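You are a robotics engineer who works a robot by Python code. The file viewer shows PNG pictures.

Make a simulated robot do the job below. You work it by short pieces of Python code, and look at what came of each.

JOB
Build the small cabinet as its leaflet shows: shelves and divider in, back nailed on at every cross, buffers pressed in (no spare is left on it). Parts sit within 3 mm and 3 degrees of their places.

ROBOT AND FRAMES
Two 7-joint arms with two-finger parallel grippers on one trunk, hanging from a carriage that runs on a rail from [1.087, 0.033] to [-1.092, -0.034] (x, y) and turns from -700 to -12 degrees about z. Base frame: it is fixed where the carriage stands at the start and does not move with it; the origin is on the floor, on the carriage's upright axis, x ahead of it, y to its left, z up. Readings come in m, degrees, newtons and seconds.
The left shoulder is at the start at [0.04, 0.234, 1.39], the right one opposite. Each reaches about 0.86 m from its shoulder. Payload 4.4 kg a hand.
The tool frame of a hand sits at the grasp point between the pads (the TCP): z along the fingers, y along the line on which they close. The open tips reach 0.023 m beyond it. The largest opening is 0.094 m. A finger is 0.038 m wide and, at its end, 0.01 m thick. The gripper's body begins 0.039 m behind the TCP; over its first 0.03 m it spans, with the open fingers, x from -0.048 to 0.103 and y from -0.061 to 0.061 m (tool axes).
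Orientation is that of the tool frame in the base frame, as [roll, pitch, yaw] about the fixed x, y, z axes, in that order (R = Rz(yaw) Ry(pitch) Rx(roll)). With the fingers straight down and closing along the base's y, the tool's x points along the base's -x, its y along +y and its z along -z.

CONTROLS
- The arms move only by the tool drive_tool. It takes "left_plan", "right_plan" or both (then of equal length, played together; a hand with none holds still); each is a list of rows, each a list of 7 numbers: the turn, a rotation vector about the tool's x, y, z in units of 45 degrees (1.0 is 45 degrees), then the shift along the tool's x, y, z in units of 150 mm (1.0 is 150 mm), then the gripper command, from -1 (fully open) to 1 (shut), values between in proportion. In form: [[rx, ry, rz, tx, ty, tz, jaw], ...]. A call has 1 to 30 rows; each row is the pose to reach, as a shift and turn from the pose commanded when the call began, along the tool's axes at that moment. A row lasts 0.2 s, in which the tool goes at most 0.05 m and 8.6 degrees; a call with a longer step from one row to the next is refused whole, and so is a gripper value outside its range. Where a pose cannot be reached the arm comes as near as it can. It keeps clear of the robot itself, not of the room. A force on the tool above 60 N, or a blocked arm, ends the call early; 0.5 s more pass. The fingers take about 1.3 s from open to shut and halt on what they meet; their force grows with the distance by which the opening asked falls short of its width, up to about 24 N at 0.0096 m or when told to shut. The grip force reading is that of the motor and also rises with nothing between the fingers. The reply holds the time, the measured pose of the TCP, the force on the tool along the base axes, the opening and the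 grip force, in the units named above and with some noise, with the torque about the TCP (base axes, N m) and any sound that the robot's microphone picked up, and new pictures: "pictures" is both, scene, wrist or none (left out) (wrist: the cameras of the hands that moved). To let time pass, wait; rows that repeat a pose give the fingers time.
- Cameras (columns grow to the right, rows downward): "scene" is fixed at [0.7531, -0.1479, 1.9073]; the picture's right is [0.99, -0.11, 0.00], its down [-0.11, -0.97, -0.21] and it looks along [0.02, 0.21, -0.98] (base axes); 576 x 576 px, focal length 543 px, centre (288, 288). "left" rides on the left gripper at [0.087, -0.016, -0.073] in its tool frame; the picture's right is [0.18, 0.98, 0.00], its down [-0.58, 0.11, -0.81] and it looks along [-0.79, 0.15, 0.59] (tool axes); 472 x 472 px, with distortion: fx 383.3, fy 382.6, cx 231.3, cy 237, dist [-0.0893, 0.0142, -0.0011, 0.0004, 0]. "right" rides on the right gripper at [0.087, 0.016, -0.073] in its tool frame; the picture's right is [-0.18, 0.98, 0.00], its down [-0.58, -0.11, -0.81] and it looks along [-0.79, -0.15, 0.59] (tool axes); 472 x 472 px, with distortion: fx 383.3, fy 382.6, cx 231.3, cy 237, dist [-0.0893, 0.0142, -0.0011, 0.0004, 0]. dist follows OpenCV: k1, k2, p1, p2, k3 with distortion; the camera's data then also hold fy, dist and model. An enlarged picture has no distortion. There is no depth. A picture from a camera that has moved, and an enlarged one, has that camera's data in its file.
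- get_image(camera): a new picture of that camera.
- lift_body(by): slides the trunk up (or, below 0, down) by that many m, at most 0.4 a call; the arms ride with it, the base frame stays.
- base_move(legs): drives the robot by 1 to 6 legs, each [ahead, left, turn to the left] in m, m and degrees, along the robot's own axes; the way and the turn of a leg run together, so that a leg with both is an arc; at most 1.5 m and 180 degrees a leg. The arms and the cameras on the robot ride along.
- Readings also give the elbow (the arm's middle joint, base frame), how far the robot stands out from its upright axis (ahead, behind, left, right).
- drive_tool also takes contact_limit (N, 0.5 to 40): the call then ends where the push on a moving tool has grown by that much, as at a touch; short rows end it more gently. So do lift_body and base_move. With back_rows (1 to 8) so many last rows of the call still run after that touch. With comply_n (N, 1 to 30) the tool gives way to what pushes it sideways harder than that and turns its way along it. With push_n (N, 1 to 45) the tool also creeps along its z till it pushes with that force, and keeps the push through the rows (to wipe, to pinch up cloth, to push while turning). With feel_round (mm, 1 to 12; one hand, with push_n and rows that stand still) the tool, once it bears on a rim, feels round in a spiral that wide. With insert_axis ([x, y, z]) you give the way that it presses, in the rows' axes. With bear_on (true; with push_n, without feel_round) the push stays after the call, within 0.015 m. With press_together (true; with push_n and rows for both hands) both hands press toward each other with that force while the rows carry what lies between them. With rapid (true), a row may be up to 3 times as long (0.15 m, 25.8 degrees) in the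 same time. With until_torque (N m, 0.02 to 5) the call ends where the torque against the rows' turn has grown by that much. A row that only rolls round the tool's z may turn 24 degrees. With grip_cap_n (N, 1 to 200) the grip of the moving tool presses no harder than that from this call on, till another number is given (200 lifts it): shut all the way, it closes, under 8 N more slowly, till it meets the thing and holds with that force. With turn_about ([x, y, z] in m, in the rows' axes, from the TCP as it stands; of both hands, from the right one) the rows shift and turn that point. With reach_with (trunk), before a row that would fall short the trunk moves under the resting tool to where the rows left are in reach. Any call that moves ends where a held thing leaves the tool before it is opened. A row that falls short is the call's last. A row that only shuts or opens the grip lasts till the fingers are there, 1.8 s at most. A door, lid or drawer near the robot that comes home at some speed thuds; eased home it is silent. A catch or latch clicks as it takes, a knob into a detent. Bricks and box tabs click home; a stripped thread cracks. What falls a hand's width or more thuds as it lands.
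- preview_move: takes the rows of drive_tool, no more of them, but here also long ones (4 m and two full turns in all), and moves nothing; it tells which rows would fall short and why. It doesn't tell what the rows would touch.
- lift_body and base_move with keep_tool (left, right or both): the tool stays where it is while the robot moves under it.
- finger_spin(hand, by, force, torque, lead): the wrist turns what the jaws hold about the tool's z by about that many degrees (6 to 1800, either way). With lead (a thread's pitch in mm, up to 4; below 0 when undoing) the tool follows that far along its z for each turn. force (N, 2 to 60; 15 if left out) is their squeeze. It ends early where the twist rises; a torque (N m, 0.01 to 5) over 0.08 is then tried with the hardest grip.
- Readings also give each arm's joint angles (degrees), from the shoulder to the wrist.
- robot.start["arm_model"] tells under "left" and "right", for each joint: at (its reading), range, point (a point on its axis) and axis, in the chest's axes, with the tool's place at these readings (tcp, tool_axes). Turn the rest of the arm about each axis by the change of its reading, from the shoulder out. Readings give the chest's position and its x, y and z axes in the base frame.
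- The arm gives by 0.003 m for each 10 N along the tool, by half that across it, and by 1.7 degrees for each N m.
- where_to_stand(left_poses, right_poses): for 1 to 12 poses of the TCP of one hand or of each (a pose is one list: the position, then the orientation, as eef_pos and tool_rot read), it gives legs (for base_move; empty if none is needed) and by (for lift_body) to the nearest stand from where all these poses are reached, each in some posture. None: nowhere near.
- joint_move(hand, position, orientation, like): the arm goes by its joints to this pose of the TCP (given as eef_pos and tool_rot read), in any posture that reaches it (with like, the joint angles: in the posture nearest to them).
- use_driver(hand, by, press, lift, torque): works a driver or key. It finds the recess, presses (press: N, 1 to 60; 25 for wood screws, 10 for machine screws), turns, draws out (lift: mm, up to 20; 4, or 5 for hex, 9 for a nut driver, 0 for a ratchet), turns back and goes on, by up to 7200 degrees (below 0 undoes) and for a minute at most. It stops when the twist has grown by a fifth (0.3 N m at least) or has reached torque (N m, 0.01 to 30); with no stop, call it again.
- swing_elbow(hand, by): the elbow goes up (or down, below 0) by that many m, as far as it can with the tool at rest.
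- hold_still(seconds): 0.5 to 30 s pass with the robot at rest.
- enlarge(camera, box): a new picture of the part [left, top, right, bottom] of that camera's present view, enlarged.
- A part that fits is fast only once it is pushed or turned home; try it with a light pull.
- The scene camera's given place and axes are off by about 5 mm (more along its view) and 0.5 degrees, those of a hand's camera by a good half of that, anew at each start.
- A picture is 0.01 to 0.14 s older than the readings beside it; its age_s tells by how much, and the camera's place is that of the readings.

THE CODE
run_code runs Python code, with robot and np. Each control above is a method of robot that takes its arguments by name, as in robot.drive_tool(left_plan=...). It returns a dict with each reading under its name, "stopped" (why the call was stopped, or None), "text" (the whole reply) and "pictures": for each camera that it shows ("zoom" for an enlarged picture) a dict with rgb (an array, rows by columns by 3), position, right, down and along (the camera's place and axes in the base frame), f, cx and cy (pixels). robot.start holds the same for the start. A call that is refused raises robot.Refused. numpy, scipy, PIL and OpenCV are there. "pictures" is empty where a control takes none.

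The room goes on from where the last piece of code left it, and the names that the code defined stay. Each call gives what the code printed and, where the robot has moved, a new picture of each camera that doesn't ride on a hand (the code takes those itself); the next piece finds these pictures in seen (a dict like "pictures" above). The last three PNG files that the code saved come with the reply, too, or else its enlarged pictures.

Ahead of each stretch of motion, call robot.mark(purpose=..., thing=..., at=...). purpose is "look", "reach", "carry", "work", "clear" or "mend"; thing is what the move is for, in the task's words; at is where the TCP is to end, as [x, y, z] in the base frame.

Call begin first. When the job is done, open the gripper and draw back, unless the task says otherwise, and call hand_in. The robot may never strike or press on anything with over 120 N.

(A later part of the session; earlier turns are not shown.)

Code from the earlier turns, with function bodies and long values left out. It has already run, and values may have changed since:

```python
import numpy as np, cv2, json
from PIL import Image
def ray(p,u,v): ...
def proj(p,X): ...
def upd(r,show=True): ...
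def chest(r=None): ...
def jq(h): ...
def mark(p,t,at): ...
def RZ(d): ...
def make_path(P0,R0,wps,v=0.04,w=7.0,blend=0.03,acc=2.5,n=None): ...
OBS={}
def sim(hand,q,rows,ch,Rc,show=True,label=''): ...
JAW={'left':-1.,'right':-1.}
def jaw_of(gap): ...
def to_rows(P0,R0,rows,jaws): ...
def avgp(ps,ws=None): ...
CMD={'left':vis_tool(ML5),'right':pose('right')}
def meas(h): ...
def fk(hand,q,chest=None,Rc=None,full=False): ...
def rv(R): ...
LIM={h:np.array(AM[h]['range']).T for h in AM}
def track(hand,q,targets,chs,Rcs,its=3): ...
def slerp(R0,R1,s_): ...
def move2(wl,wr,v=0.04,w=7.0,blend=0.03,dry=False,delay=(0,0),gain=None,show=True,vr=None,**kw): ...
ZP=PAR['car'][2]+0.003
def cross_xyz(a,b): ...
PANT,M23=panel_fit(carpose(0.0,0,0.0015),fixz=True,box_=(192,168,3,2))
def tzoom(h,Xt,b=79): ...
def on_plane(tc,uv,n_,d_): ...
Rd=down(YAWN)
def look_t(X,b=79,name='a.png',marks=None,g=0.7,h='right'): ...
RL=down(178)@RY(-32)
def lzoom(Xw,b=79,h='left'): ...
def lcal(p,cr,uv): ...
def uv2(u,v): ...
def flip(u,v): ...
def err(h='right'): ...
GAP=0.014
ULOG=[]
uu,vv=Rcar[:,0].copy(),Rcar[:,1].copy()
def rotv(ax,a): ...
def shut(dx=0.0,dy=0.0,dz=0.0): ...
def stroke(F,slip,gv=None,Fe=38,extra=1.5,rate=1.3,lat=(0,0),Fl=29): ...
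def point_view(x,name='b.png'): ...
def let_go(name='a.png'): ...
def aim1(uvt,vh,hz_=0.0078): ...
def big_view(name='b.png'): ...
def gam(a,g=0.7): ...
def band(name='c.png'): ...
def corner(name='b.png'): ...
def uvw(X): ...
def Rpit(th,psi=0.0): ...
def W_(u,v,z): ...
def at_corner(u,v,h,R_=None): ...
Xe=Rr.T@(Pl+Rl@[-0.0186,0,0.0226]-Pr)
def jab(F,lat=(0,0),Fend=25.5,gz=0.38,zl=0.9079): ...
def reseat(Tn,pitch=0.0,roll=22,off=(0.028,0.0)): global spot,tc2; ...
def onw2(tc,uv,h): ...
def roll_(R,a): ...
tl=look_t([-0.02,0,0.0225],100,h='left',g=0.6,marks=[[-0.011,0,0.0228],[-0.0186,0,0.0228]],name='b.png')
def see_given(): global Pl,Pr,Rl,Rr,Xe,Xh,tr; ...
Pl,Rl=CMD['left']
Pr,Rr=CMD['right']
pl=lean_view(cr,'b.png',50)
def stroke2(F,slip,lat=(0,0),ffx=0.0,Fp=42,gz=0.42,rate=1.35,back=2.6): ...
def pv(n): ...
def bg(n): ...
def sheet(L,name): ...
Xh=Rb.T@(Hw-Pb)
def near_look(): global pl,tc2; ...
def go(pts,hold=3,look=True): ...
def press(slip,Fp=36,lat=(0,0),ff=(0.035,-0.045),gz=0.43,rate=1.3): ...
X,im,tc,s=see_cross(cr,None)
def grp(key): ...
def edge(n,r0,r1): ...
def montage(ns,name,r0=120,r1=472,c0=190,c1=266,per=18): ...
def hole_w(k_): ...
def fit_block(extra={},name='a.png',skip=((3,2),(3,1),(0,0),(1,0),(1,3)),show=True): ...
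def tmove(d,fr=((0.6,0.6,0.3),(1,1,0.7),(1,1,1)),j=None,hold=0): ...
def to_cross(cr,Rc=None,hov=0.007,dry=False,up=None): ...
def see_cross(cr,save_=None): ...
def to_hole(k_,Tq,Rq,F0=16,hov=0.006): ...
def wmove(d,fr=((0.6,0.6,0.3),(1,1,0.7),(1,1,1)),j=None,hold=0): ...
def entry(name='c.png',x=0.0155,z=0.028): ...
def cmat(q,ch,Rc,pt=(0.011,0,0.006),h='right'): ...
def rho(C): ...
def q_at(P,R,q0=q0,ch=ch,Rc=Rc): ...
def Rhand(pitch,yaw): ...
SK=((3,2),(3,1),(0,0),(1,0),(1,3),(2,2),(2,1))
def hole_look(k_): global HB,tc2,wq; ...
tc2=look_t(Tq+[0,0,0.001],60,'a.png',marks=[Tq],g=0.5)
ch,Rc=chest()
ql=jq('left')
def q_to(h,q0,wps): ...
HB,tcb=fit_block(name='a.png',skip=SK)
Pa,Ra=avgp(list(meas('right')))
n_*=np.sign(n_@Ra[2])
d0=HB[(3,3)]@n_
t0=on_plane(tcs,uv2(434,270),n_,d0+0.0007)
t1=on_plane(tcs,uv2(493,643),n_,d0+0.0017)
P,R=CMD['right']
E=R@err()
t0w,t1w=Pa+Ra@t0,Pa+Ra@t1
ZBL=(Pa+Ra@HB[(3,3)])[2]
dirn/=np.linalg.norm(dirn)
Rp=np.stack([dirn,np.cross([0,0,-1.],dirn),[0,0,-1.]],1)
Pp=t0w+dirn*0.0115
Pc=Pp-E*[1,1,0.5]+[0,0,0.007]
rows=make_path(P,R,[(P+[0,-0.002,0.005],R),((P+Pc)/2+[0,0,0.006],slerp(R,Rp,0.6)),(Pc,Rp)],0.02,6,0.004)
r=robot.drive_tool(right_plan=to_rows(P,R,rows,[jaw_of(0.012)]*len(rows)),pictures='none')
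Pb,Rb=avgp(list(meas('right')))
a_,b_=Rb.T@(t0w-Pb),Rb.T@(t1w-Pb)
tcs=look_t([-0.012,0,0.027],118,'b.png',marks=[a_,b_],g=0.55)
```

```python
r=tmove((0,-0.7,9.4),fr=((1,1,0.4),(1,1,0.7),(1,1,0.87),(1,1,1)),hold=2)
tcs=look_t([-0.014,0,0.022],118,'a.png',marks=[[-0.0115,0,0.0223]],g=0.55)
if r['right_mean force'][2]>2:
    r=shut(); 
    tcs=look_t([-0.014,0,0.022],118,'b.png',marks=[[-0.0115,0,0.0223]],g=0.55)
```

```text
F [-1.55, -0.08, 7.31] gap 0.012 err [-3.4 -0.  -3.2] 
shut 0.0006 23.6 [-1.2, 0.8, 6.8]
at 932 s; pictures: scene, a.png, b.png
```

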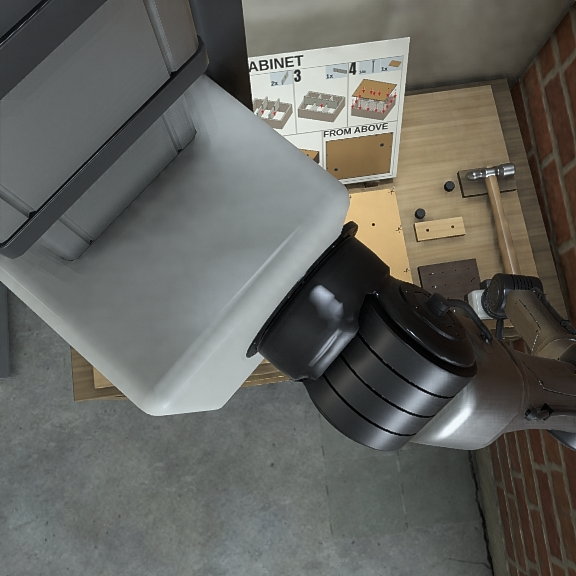

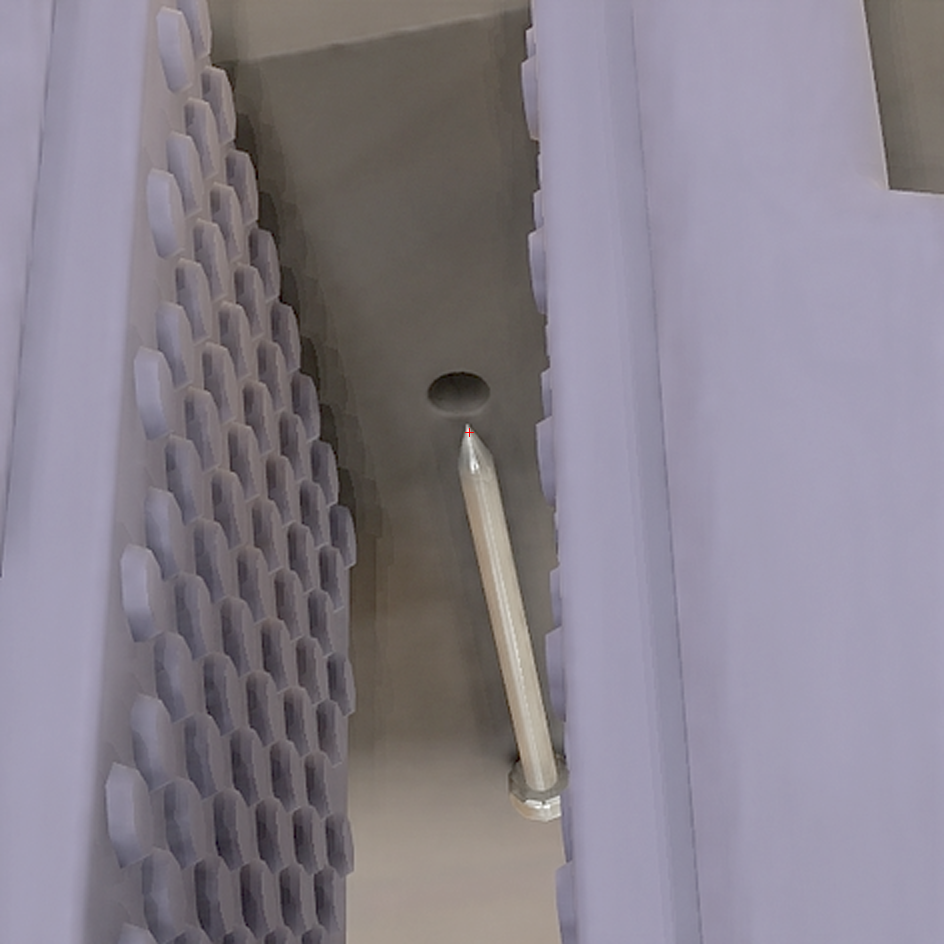

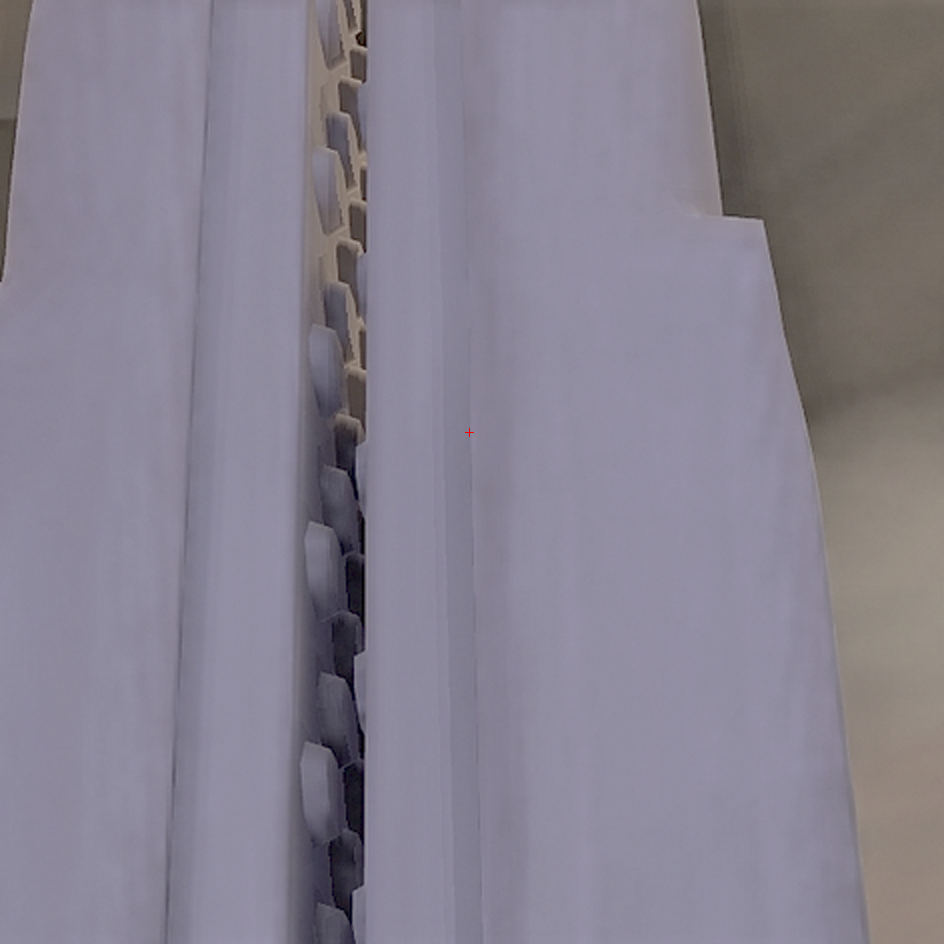

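```python
HR=np.array([-0.0377,0.0,0.0217]); ch,Rc=chest(); print(OBS.keys())
def hand_over(Pl,gam_,yaw,hz_=0.012):
    Rl=RZ(yaw)@rotv(vv,-gam_)@Rd
    zg=Rl[:,1]; xg=Rl[:,2]; Rg=np.stack([xg,np.cross(zg,xg),zg],1)
    return Pl,Rl,Pl+Rl@[0.0115,0,hz_]-Rg@HR,Rg
for Pl_,g_,yw in [((0.72,0.15,1.04),28,0),((0.72,0.15,1.04),35,0),((0.72,0.15,1.04),35,-20),((0.70,0.17,1.04),35,-30),((0.74,0.17,1.04),40,-20)]:
    Pl_,Rl_,Pg_,Rg_=hand_over(np.array(Pl_),g_,yw); P,R=CMD['right']
    print(Pl_,g_,yw,'zl',Rl_[:,2].round(2),'zg',Rg_[:,2].round(2))
    wr=[(P+[0,0,0.12],R),(np.array([1.0,0.08,1.04]),slerp(R,Rg_,0.5)),(Pg_,Rg_)]
    qr=sim('right',jq('right'),make_path(P,R,wr),ch,Rc,label=' R')
    wl=[(Pl_-Rl_[:,2]*0.05,Rl_),(Pl_,Rl_)]
    ql=sim('left',jq('left'),make_path(*CMD['left'],wl),ch,Rc,label=' L')
```

```text
dict_keys(['wall', 'brick', 'bench', 'leaflet', 'carcass', 'nails'])
[0.72 0.15 1.04] 28 0 zl [ 0.47  0.01 -0.88] zg [-0.88 -0.03 -0.47]
 R 21 rows q [ 34.  29. -95. 101. 101. -52. -91.] elb [ 1.072 -0.109  1.205] err 0.0 0.0 margin 31.0 j 4 {'nails': (0.025, 'cam')}
 L 18 rows q [-39.  11. -38. 132. -13. -67.  83.] elb [0.319 0.11  1.185] err 0.0 0.0 margin 3.0 j 4 {}
[0.72 0.15 1.04] 35 0 zl [ 0.57  0.02 -0.82] zg [-0.82 -0.03 -0.57]
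 R 21 rows q [ 38.  29. -98. 105.  92. -49. -81.] elb [ 1.085 -0.1    1.218] err 0.0 0.0 margin 29.0 j 4 {'nails': (0.044, 'cam')}
 L 18 rows q [-40.  14. -38. 132. -12. -57.  86.] elb [0.302 0.124 1.192] err 0.0 0.0 margin 4.0 j 4 {}
[0.72 0.15 1.04] 35 -20 zl [ 0.54 -0.18 -0.82] zg [-0.78  0.26 -0.57]
 R 19 rows q [  36.   35. -103.  113.   76.  -30.  -59.] elb [ 1.092 -0.141  1.224] err 0.0 0.0 margin 25.0 j 4 {'nails': (0.044, 'cam')}
 L 15 rows q [-30.  24. -44. 132.   3. -61.  75.] elb [0.306 0.212 1.174] err 0.0 0.0 margin 3.0 j 4 {}
[0.7  0.17 1.04] 35 -30 zl [ 0.51 -0.27 -0.82] zg [-0.72  0.39 -0.57]
 R 19 rows q [  32.   33. -102.  114.   53.  -25.  -33.] elb [ 1.074 -0.143  1.207] err 0.0 0.0 margin 23.0 j 4 {'nails': (0.044, 'cam')}
 L 14 rows q [-24.  34. -46. 134.  14. -60.  71.] elb [0.298 0.281 1.186] err 0.0 0.0 margin 3.0 j 4 {}
[0.74 0.17 1.04] 40 -20 zl [ 0.61 -0.2  -0.77] zg [-0.73  0.24 -0.64]
 R 18 rows q [  39.   35. -102.  113.   72.  -34.  -53.] elb [ 1.101 -0.127  1.233] err 0.0 0.0 margin 25.0 j 4 {}
 L 15 rows q [-25.  27. -44. 131.   9. -56.  77.] elb [0.317 0.243 1.169] err 0.0 0.0 margin 5.0 j 4 {}
at 932 s; pictures: none, as the robot has not moved
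```

```python
Pl_,Rl_,Pg_,Rg_=hand_over(np.array([0.74,0.16,1.02]),40,-10); P,R=CMD['right']; Pc,Rc_=CMD['left']
wr=[(P+[0,0,0.03],R),(P+[-0.005,0.005,0.14],slerp(R,Rg_,0.1)),(np.array([1.0,0.08,1.04]),slerp(R,Rg_,0.55)),(Pg_+[0.03,0,0.005],Rg_),(Pg_,Rg_)]
wl=[(Pl_-Rl_[:,2]*0.07+[-0.02,0,-0.03],slerp(Rc_,Rl_,0.85),jaw_of(0.03)),(Pl_-Rl_[:,2]*0.04,Rl_,jaw_of(GAP)),(Pl_-Rl_[:,2]*0.02,Rl_)]
move2(wl,wr,dry=True,blend=0.02,delay=(6,0))
```

```text
sim left 22 rows q [-33.  22. -40. 130.  -1. -52.  82.] elb [0.298 0.191 1.181] err 0.0 0.0 margin 9.0 j 4 {}
sim right 22 rows q [ 37.  32. -99. 107.  83. -42. -70.] elb [ 1.092 -0.118  1.223] err 0.0 0.0 margin 28.0 j 4 {'nails': (0.039, 'cam')}
arm to arm 0.064
every row is in reach
at 932 s; pictures: scene
```

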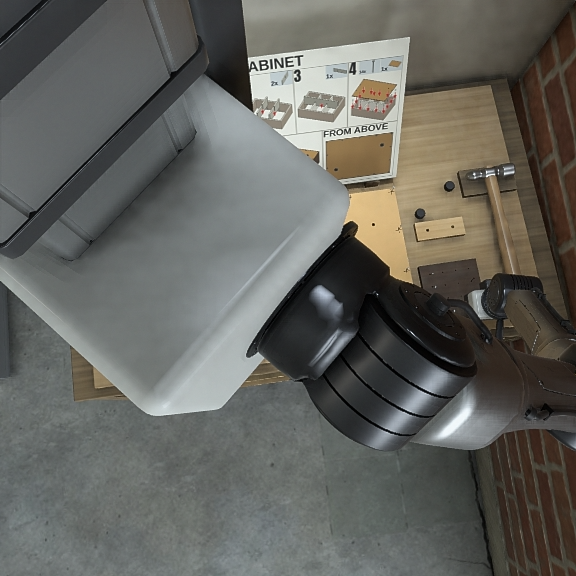

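```python
mark('mend','nail',Pl_)
r=move2(wl,wr,blend=0.02,delay=(6,0),pictures='none',show=False,gain=0); print(r['stopped'],r['right_finger_gap'])
def see_given_l():
    global Pl,Rl,Pr,Rr,tl,Xh,Xe
    Pl,Rl=avgp(list(meas('left'))); Pr,Rr=avgp(list(meas('right')))
    Xh=Rl.T@(Pr+Rr@HR-Pl); Xe=Rl.T@(Pr+Rr@[-0.0186,0,0.0221]-Pl); print(Xh*1000,Xe*1000,(err()*1000).round(1),(err('left')*1000).round(1))
    tl=look_t((Xh+Xe)/2-[0,0,0.008],118,g=0.8,marks=[Xh,Xe],h='left')
see_given_l()
```

```text
None 0.0006
[11.9352  0.4079 30.4842] [11.9374  0.7053 49.5861] [-1.1 -2.   0.3] [-2.3 -0.2  0.4]
at 937 s; pictures: scene, a.png
```

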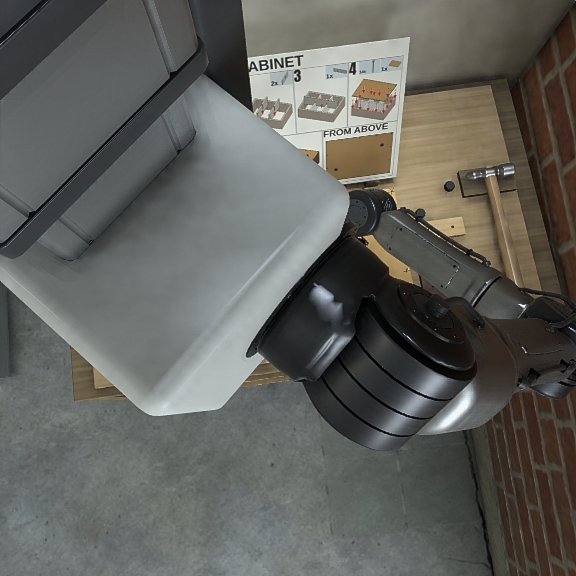

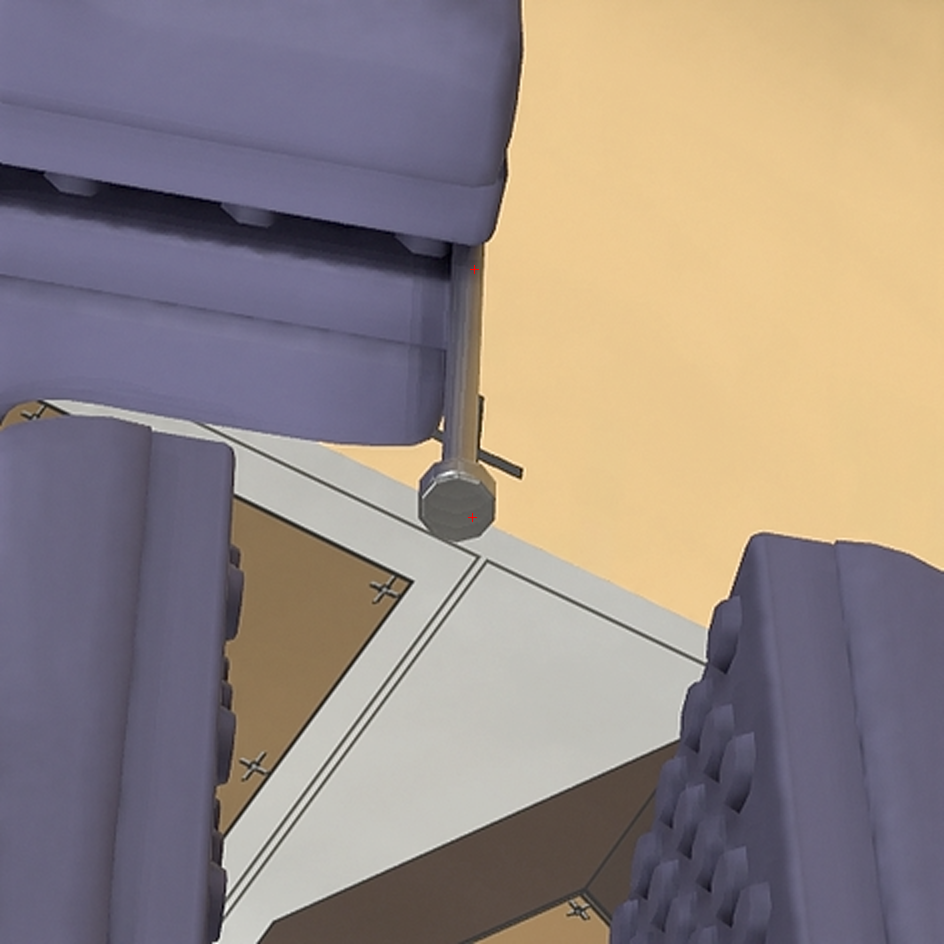

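```python
def tmv(h,d,fr=((0.7,0.7,0.35),(1,1,0.8),(1,1,1)),j=None,hold=0):
    P,R=CMD[h]; d=np.array(d,float)*0.001; j=JAW[h] if j is None else j
    rows=[[0,0,0,*(d*np.array(k_)/0.15),j] for k_ in list(fr)+[(1,1,1)]*hold]
    r=robot.drive_tool(**{h+'_plan':rows},pictures='none'); upd(r,False); CMD[h]=(P+R@d,R); JAW[h]=j
    print('F',r.get(h+'_mean force',r[h+'_contact_force']),'gap',r[h+'_finger_gap'],'err',(err(h)*1000).round(1),r['stopped'] or ''); return r
Xs=on_plane(tl,uv2(457,508),np.array([0,0,1.]),0.0306); print(Xs*1000); dX=Xs-Xh
r=tmv('left',(Xs-[0.0112,0,0.012])*1000,j=jaw_of(0.010))
Pl,Rl=avgp(list(meas('left'))); Pr,Rr=avgp(list(meas('right'))); Xh=Rl.T@(Pr+Rr@HR-Pl)+dX; print(Xh*1000)
tl=look_t([0.012,0,0.02],118,g=0.8,marks=[Xh,[0.0112,0,0.012],[0.0112,0,0.031]],h='left')
```

```text
[12.198  -0.3083 30.6   ]
F [-0.8, -0.1, 0.4] gap 0.0091 err [-1.9  0.4 -0.3] 
[10.6797 -0.5644 13.0232]
at 938 s; pictures: scene, a.png
```

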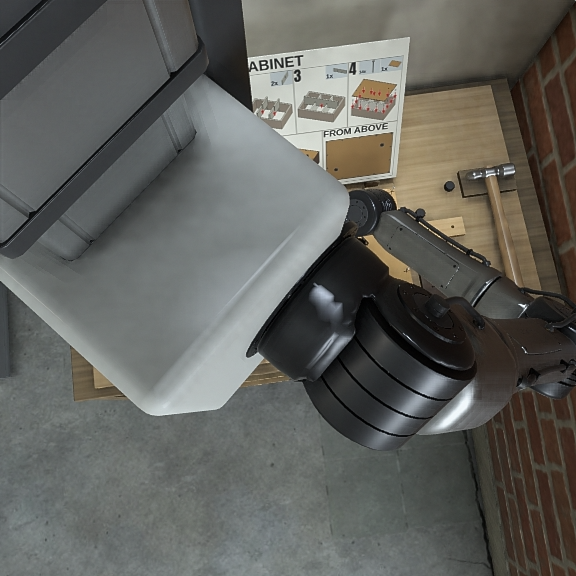

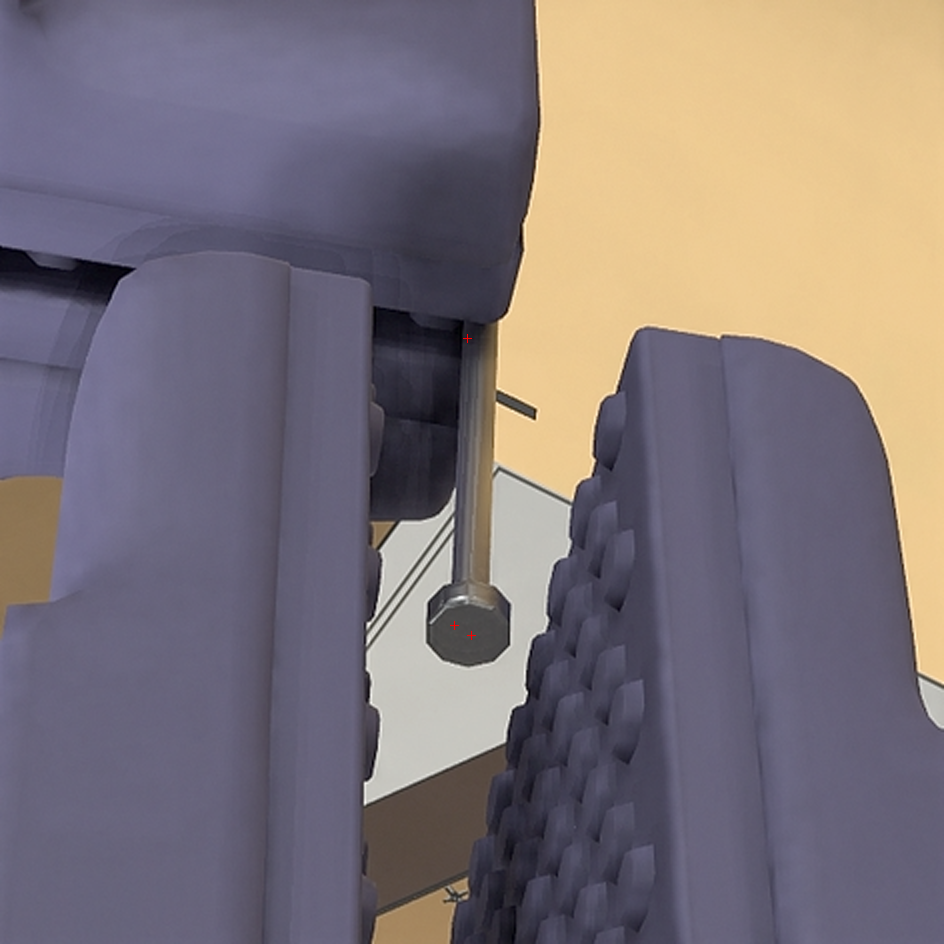

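```python
r=robot.drive_tool(left_plan=[[0,0,0,0,0,0,1]]*2,grip_cap_n=200,pictures='none'); upd(r,False); JAW['left']=1.0
print(r['left_finger_gap'],r['left_grasp_force'],r['left_contact_force'],r['right_contact_force'])
tl=look_t([0.012,0,0.02],118,g=0.7,marks=[[0.0107,0,0.0127],[0.0107,0,0.031]],h='left')
Robs=RZ(90)@rotv(uu,32)@Rd; print(Robs.round(2))
cr=(-0.1725,0.1225); TIP=np.array([0.0107,0,0.0389]); Pe=cross_xyz(*cr)+[0,0,0.008]-Rd@TIP; Pobs=cross_xyz(*cr)+[0.135,-0.025,0.08]
Pl,Rl=CMD['left']; Pr,Rr=CMD['right']
wl=[(Pl-Rl[:,2]*0.006-Rl[:,1]*-0.012,Rl),(Pe+[0.01,-0.02,0.06],slerp(Rl,Rd,0.8)),(Pe+[0,0,0.02],Rd),(Pe,Rd)]
wr=[(Pr-Rr[:,2]*0.03,Rr,jaw_of(0.02)),(Pobs+[0.015,-0.01,0.02],slerp(Rr,Robs,0.7)),(Pobs,Robs)]
print(Rl[:,1],Rr[:,2])
move2(wl,wr,dry=True,blend=0.012,delay=(1,0),v=0.03)
```

```text
0.0024 24.1 [-1.2, -0.7, -0.5] [0.1, 0.2, 0.1]
[[ 0.85  0.03 -0.53]
 [ 0.03 -1.   -0.02]
 [-0.53  0.   -0.85]]
[-0.7583  0.1089 -0.6428] [-0.7583  0.1089 -0.6428]
sim left 11 rows q [-26.  19. -33. 116.   1. -85.  86.] elb [0.341 0.205 1.154] err 0.0 0.0 margin 15.0 j 4 {}
sim right 11 rows q [  44.   20. -103.   97.   70.  -54.  -62.] elb [ 1.075 -0.029  1.224] err 0.0 0.0 margin 35.0 j 4 {'nails': (0.042, 'cam')}
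arm to arm 0.053
every row is in reach
at 939 s; pictures: scene, a.png
```

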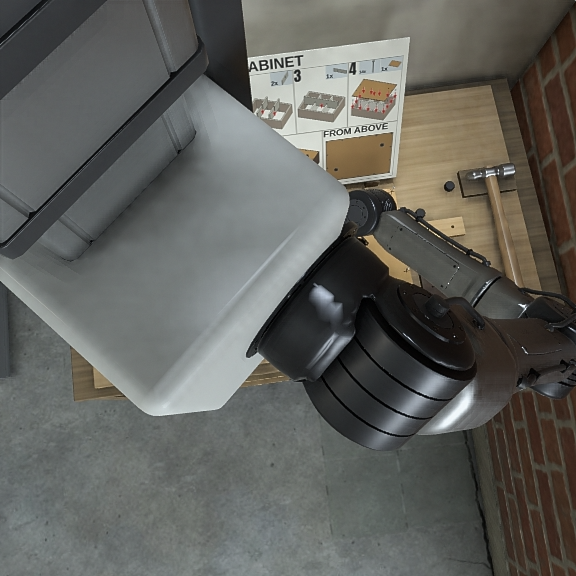

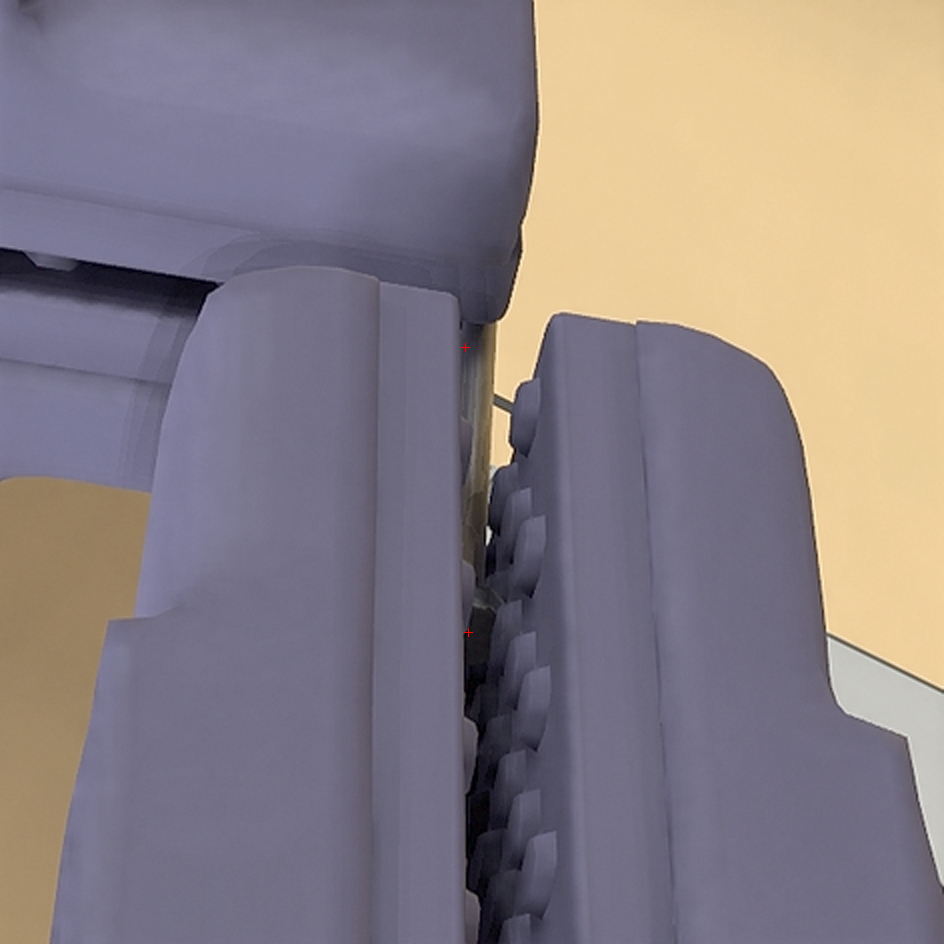

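```python
mark('carry','nail',Pe)
r=robot.drive_tool(right_plan=[[0,0,0,0,0,0,jaw_of(0.014)]],pictures='none'); upd(r,False); JAW['right']=jaw_of(0.014)
wl=wl[:-1]+[(Pe+[0,0,0.003],Rd),(Pe,Rd)]
r=move2(wl,wr,blend=0.012,delay=(1,0),v=0.03,pictures='none',show=False,gain=0); print(r['stopped'],r['left_finger_gap'])
PH,OH='left','right'
def cross_centre(tc,uv0,h='right'):
    g_=tc['rgb'].astype(np.float32); r_=g_[...,0]
    yy,xx=np.mgrid[:r_.shape[0],:r_.shape[1]]; near=np.hypot(xx-uv0[0],yy-uv0[1])<110
    im=tc['rgb'].astype(int); wood=near&(im[...,0]>im[...,2]+25); bg=np.median(r_[wood])
    m=((r_<bg*0.5)&(im[...,2]<=im[...,0]+6)).astype(np.uint8); m=cv2.morphologyEx(m,cv2.MORPH_OPEN,np.ones((5,5)))
    R=CMD[h][1]; X0=on_plane(tc,uv0,R[2],ZP-CMD[h][0][2])
    ax=[R.T@PANT[1][:,0],R.T@PANT[1][:,1]]; T=np.zeros((181,181),np.float32); c0=proj(tc,X0)[0]
    for a_,b_ in ((ax[0],ax[1]),(ax[1],ax[0])):
        q=proj(tc,[X0+a_*s1*0.0045+b_*s2*0.0006 for s1,s2 in((1,1),(1,-1),(-1,-1),(-1,1))])-c0+90
        cv2.fillConvexPoly(T,np.round(q*16).astype(np.int32),1.0,cv2.LINE_8,4)
    T=T-cv2.GaussianBlur(T,(0,0),6)
    cc=cv2.filter2D(m.astype(np.float32),-1,T,borderType=cv2.BORDER_CONSTANT); cc[~near]=-1e9
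    v,u=np.unravel_index(cc.argmax(),cc.shape); return np.array([u,v],float),cc.max()/np.maximum(T,0).sum()
def views(zc=0.009,b=44):
    global pl,tc2
    c=cross_xyz(*cr); pl=lzoom(c+[0,0,zc],b,h=OH); im=cv2.resize(gam(pl['rgb']),None,fx=2,fy=2,interpolation=cv2.INTER_CUBIC)
    for dv in (-0.004,0.004):
        a=proj(pl,[c+vv*dv,c+vv*dv+[0,0,0.026]])*2+.5; cv2.line(im,tuple(a[0].astype(int)),tuple(a[1].astype(int)),(255,0,0),1,cv2.LINE_AA)
    print('vertical in the side picture',round(float(np.degrees(np.arctan2(a[0][0]-a[1][0],a[1][1]-a[0][1]))),1))
    Image.fromarray(np.ascontiguousarray(im[::-1,::-1])).save('b.png')
    tc2=look_t([0.012,0,0.026],118,'a.png',marks=[[0.011,0,0.0058],[0.011,0,0.0232],[0.011,0,0.032]],h=PH)
def hover2():
    global X
    Pa,Ra=avgp(list(meas(PH))); P,R=CMD[PH]; P=np.r_[P[:2],(3*Pa[2]+P[2])/4]; CMD[PH]=(P,R)
    Xc=R.T@(cross_xyz(*cr)-P); tc=tzoom(PH,(Xc+TIP)/2,118); uv,s=cross_centre(tc,proj(tc,Xc)[0],PH); X=on_plane(tc,uv,R[2],ZP-P[2])
    print('cross in tool',(X*1000).round(1),'expected',(Xc*1000).round(1),'score',round(float(s),2),'err',(err(PH)*1000).round(1)); views(0.009,48)
hover2()
```

```text
None 0.0024
cross in tool [10.7 -1.5 46.7] expected [10.7  0.  46.7] score 0.81 err [-0.8  0.6  0.1]
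vertical in the side picture -5.6
at 942 s; pictures: scene, b.png, a.png
```

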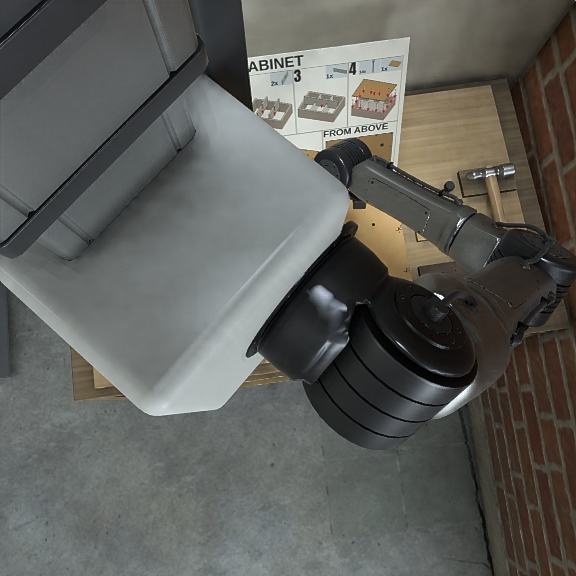

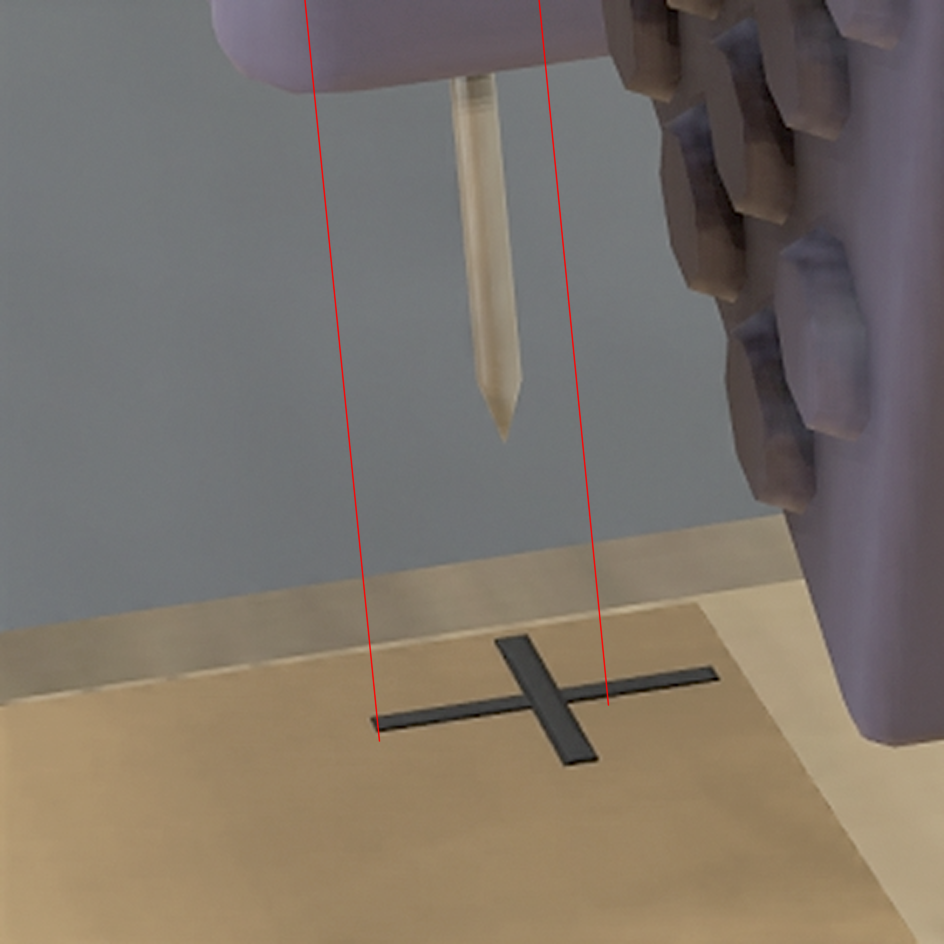

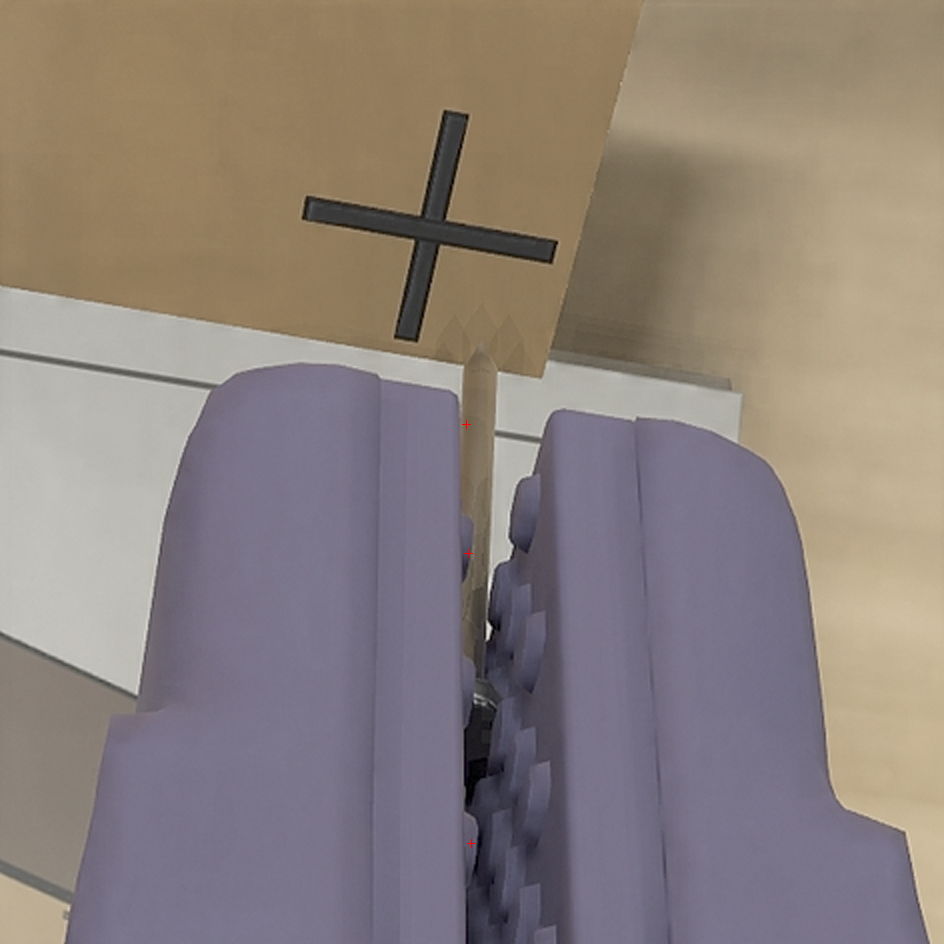

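```python
def aim2(uvp,st,stop,sc):
    R=CMD[PH][1]; P=cross_xyz(*cr)-R@X; q=lcal(pl,cr,flip(*sc)); o2,d2=ray(q,*flip(*st)); o2=R.T@(o2-P); d2=R.T@d2; o1,d1=ray(tc2,*uv2(*uvp))
    A=np.zeros((3,3));b=np.zeros(3)
    for o,d in((o1,d1),(o2,d2)): d=d/np.linalg.norm(d); M=np.eye(3)-np.outer(d,d); A+=M; b+=M@o
    T_=np.linalg.solve(A,b); w=R@(X-T_)*1000
    A=[on_plane(q,flip(*p),uu,cross_xyz(*cr)@uu) for p in (stop,st)]; d=A[0]-A[1]
    print('tip',(T_*1000).round(2),'to go',w.round(2),'head leans to +v by',np.degrees(np.arctan2(d@vv,d[2])).round(1)); return T_,w
def go2(pts,hold=3,look=True,**kw):
    P,R=CMD[PH]; pts=[np.array(x,float)*0.001 for x in pts]; pts+=[pts[-1]]*hold
    r=robot.drive_tool(**{PH+'_plan':[[0,0,0,*(R.T@x/0.15),1] for x in pts]},pictures='none',**kw); upd(r,False); CMD[PH]=(P+pts[-1],R)
    if r['stopped']: CMD[PH]=avgp(list(meas(PH)))
    F=np.array(r.get(PH+'_mean force',r[PH+'_contact_force'])); ULOG.append((cr,pts[-1],F,'go2 '+PH))
    print('F',F,'z',r[PH+'_eef_pos'][2],'gap',r[PH+'_finger_gap'],r['stopped'] or '')
    if look: views(0.009,48)
    return F
T_,w=aim2((482,345),(504,441),(473,76),(545,700))
mark('carry','nail',CMD[PH][0]+w*0.001); d=np.r_[w[:2],w[2]+1.5]
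F=go2([d*[0.8,0.8,0.45],d*[1,1,0.85],d],hold=0)
```

```text
tip [10.79  0.81 38.3 ] to go [ 2.34  0.18 -8.37] head leans to +v by 0.9
F [ 0.  -0.1  0.2] z 0.9255 gap 0.0024 
vertical in the side picture -5.6
at 943 s; pictures: scene, b.png, a.png
```

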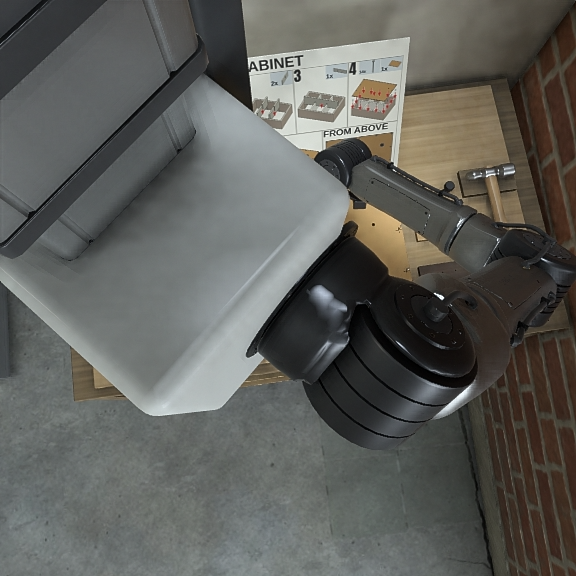

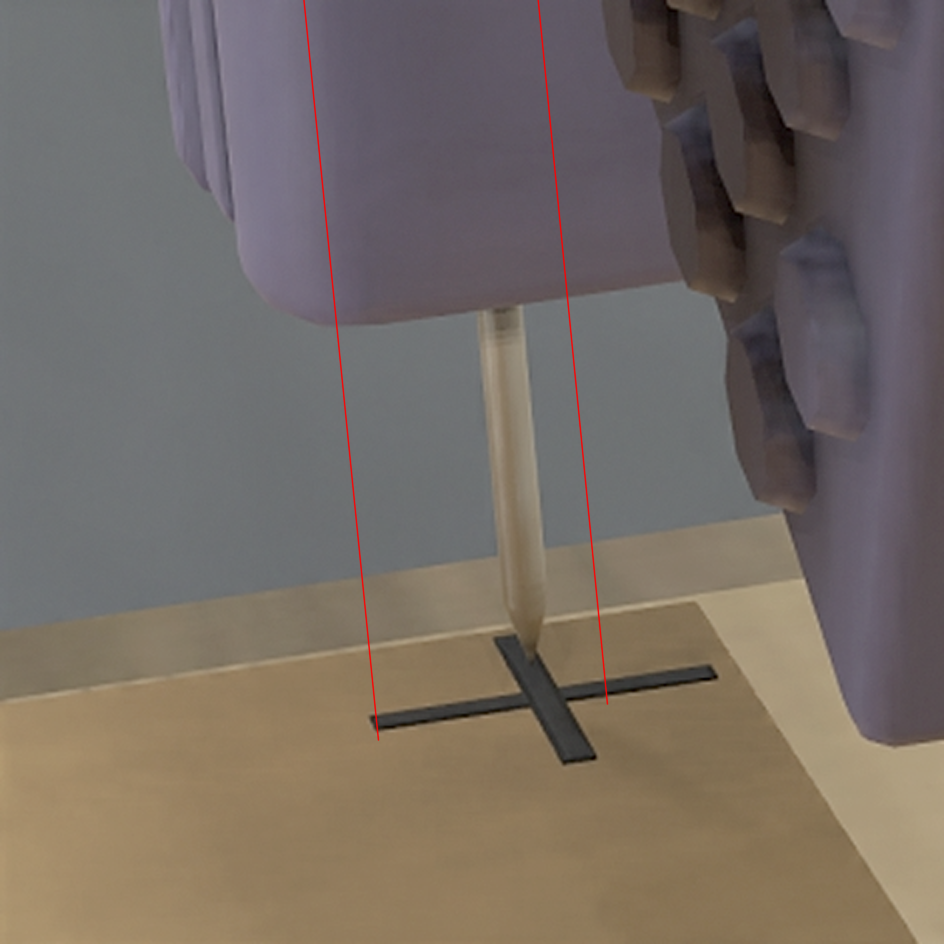

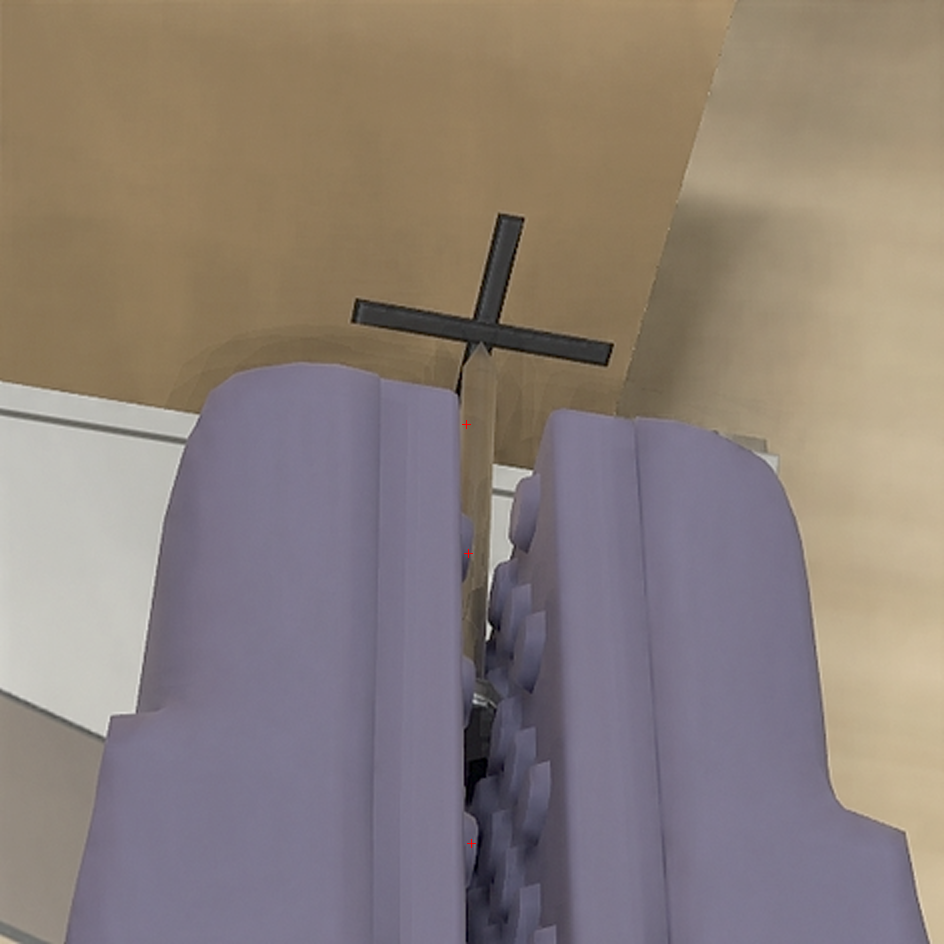

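```python
mark('work','nail',CMD[PH][0]-[0,0,0.008])
F=go2([(0,0,-1.5),(-0.35,-0.1,-3.0),(-0.75,-0.25,-4.5),(-1.15,-0.4,-5.8),(-1.4,-0.5,-6.7)])
```

```text
F [-0.4   0.36 15.43] z 0.9219 gap 0.0024 
vertical in the side picture -5.7
at 945 s; pictures: scene, b.png, a.png
```

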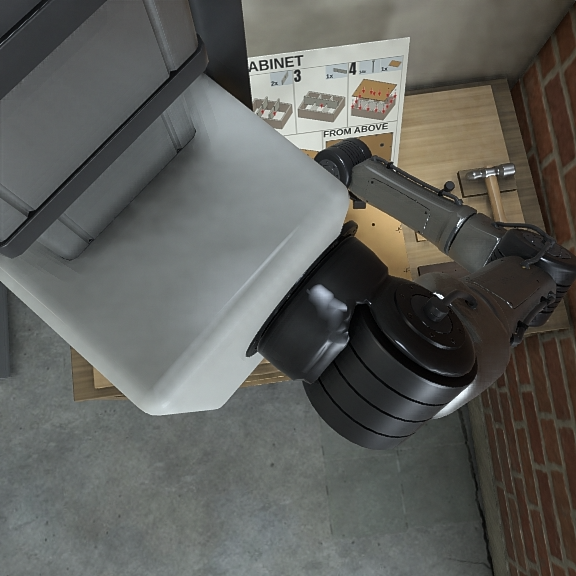

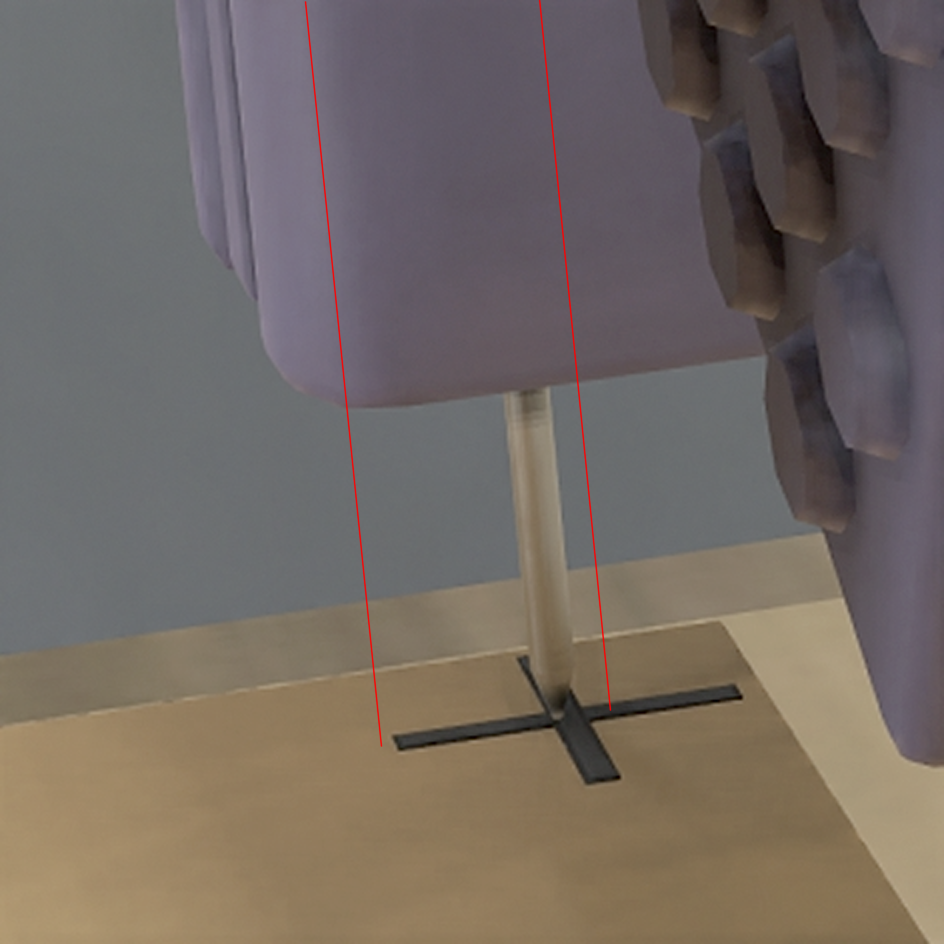

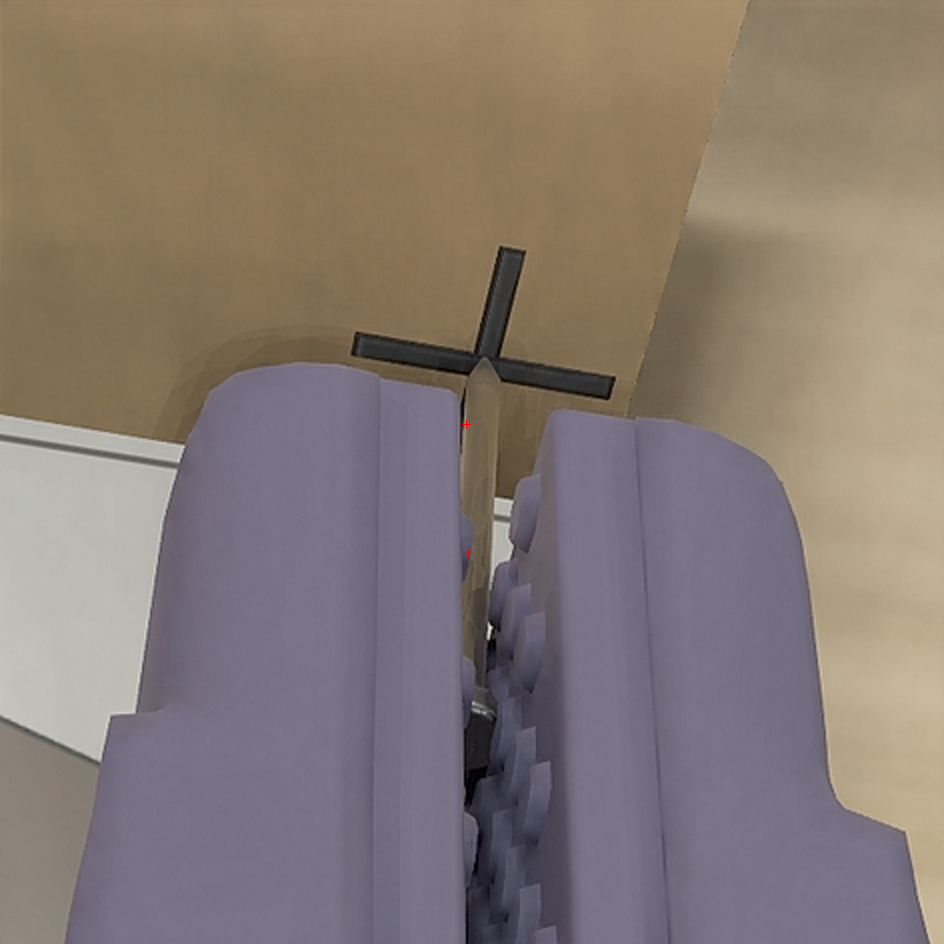

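```python
def entry2(name='c.png',x=0.011,z=0.027):
    tc3=tzoom(PH,np.array([x,0,z]),60); a=np.clip((tc3['rgb']/255.)**0.6*255,0,255).astype(np.uint8)
    Image.fromarray(a[100:400,140:340]).resize((600,900),Image.BICUBIC).save(name); return tc3
D=9.4; F=go2([(-0.3*min(1,2*z/D),-0.1*z/D,-z) for z in np.linspace(0,D,8)[1:]]); entry2()
```

```text
F [-0.77 -1.36 15.54] z 0.9143 gap 0.0024 
vertical in the side picture -5.7
at 947 s; pictures: scene, b.png, a.png, c.png
```

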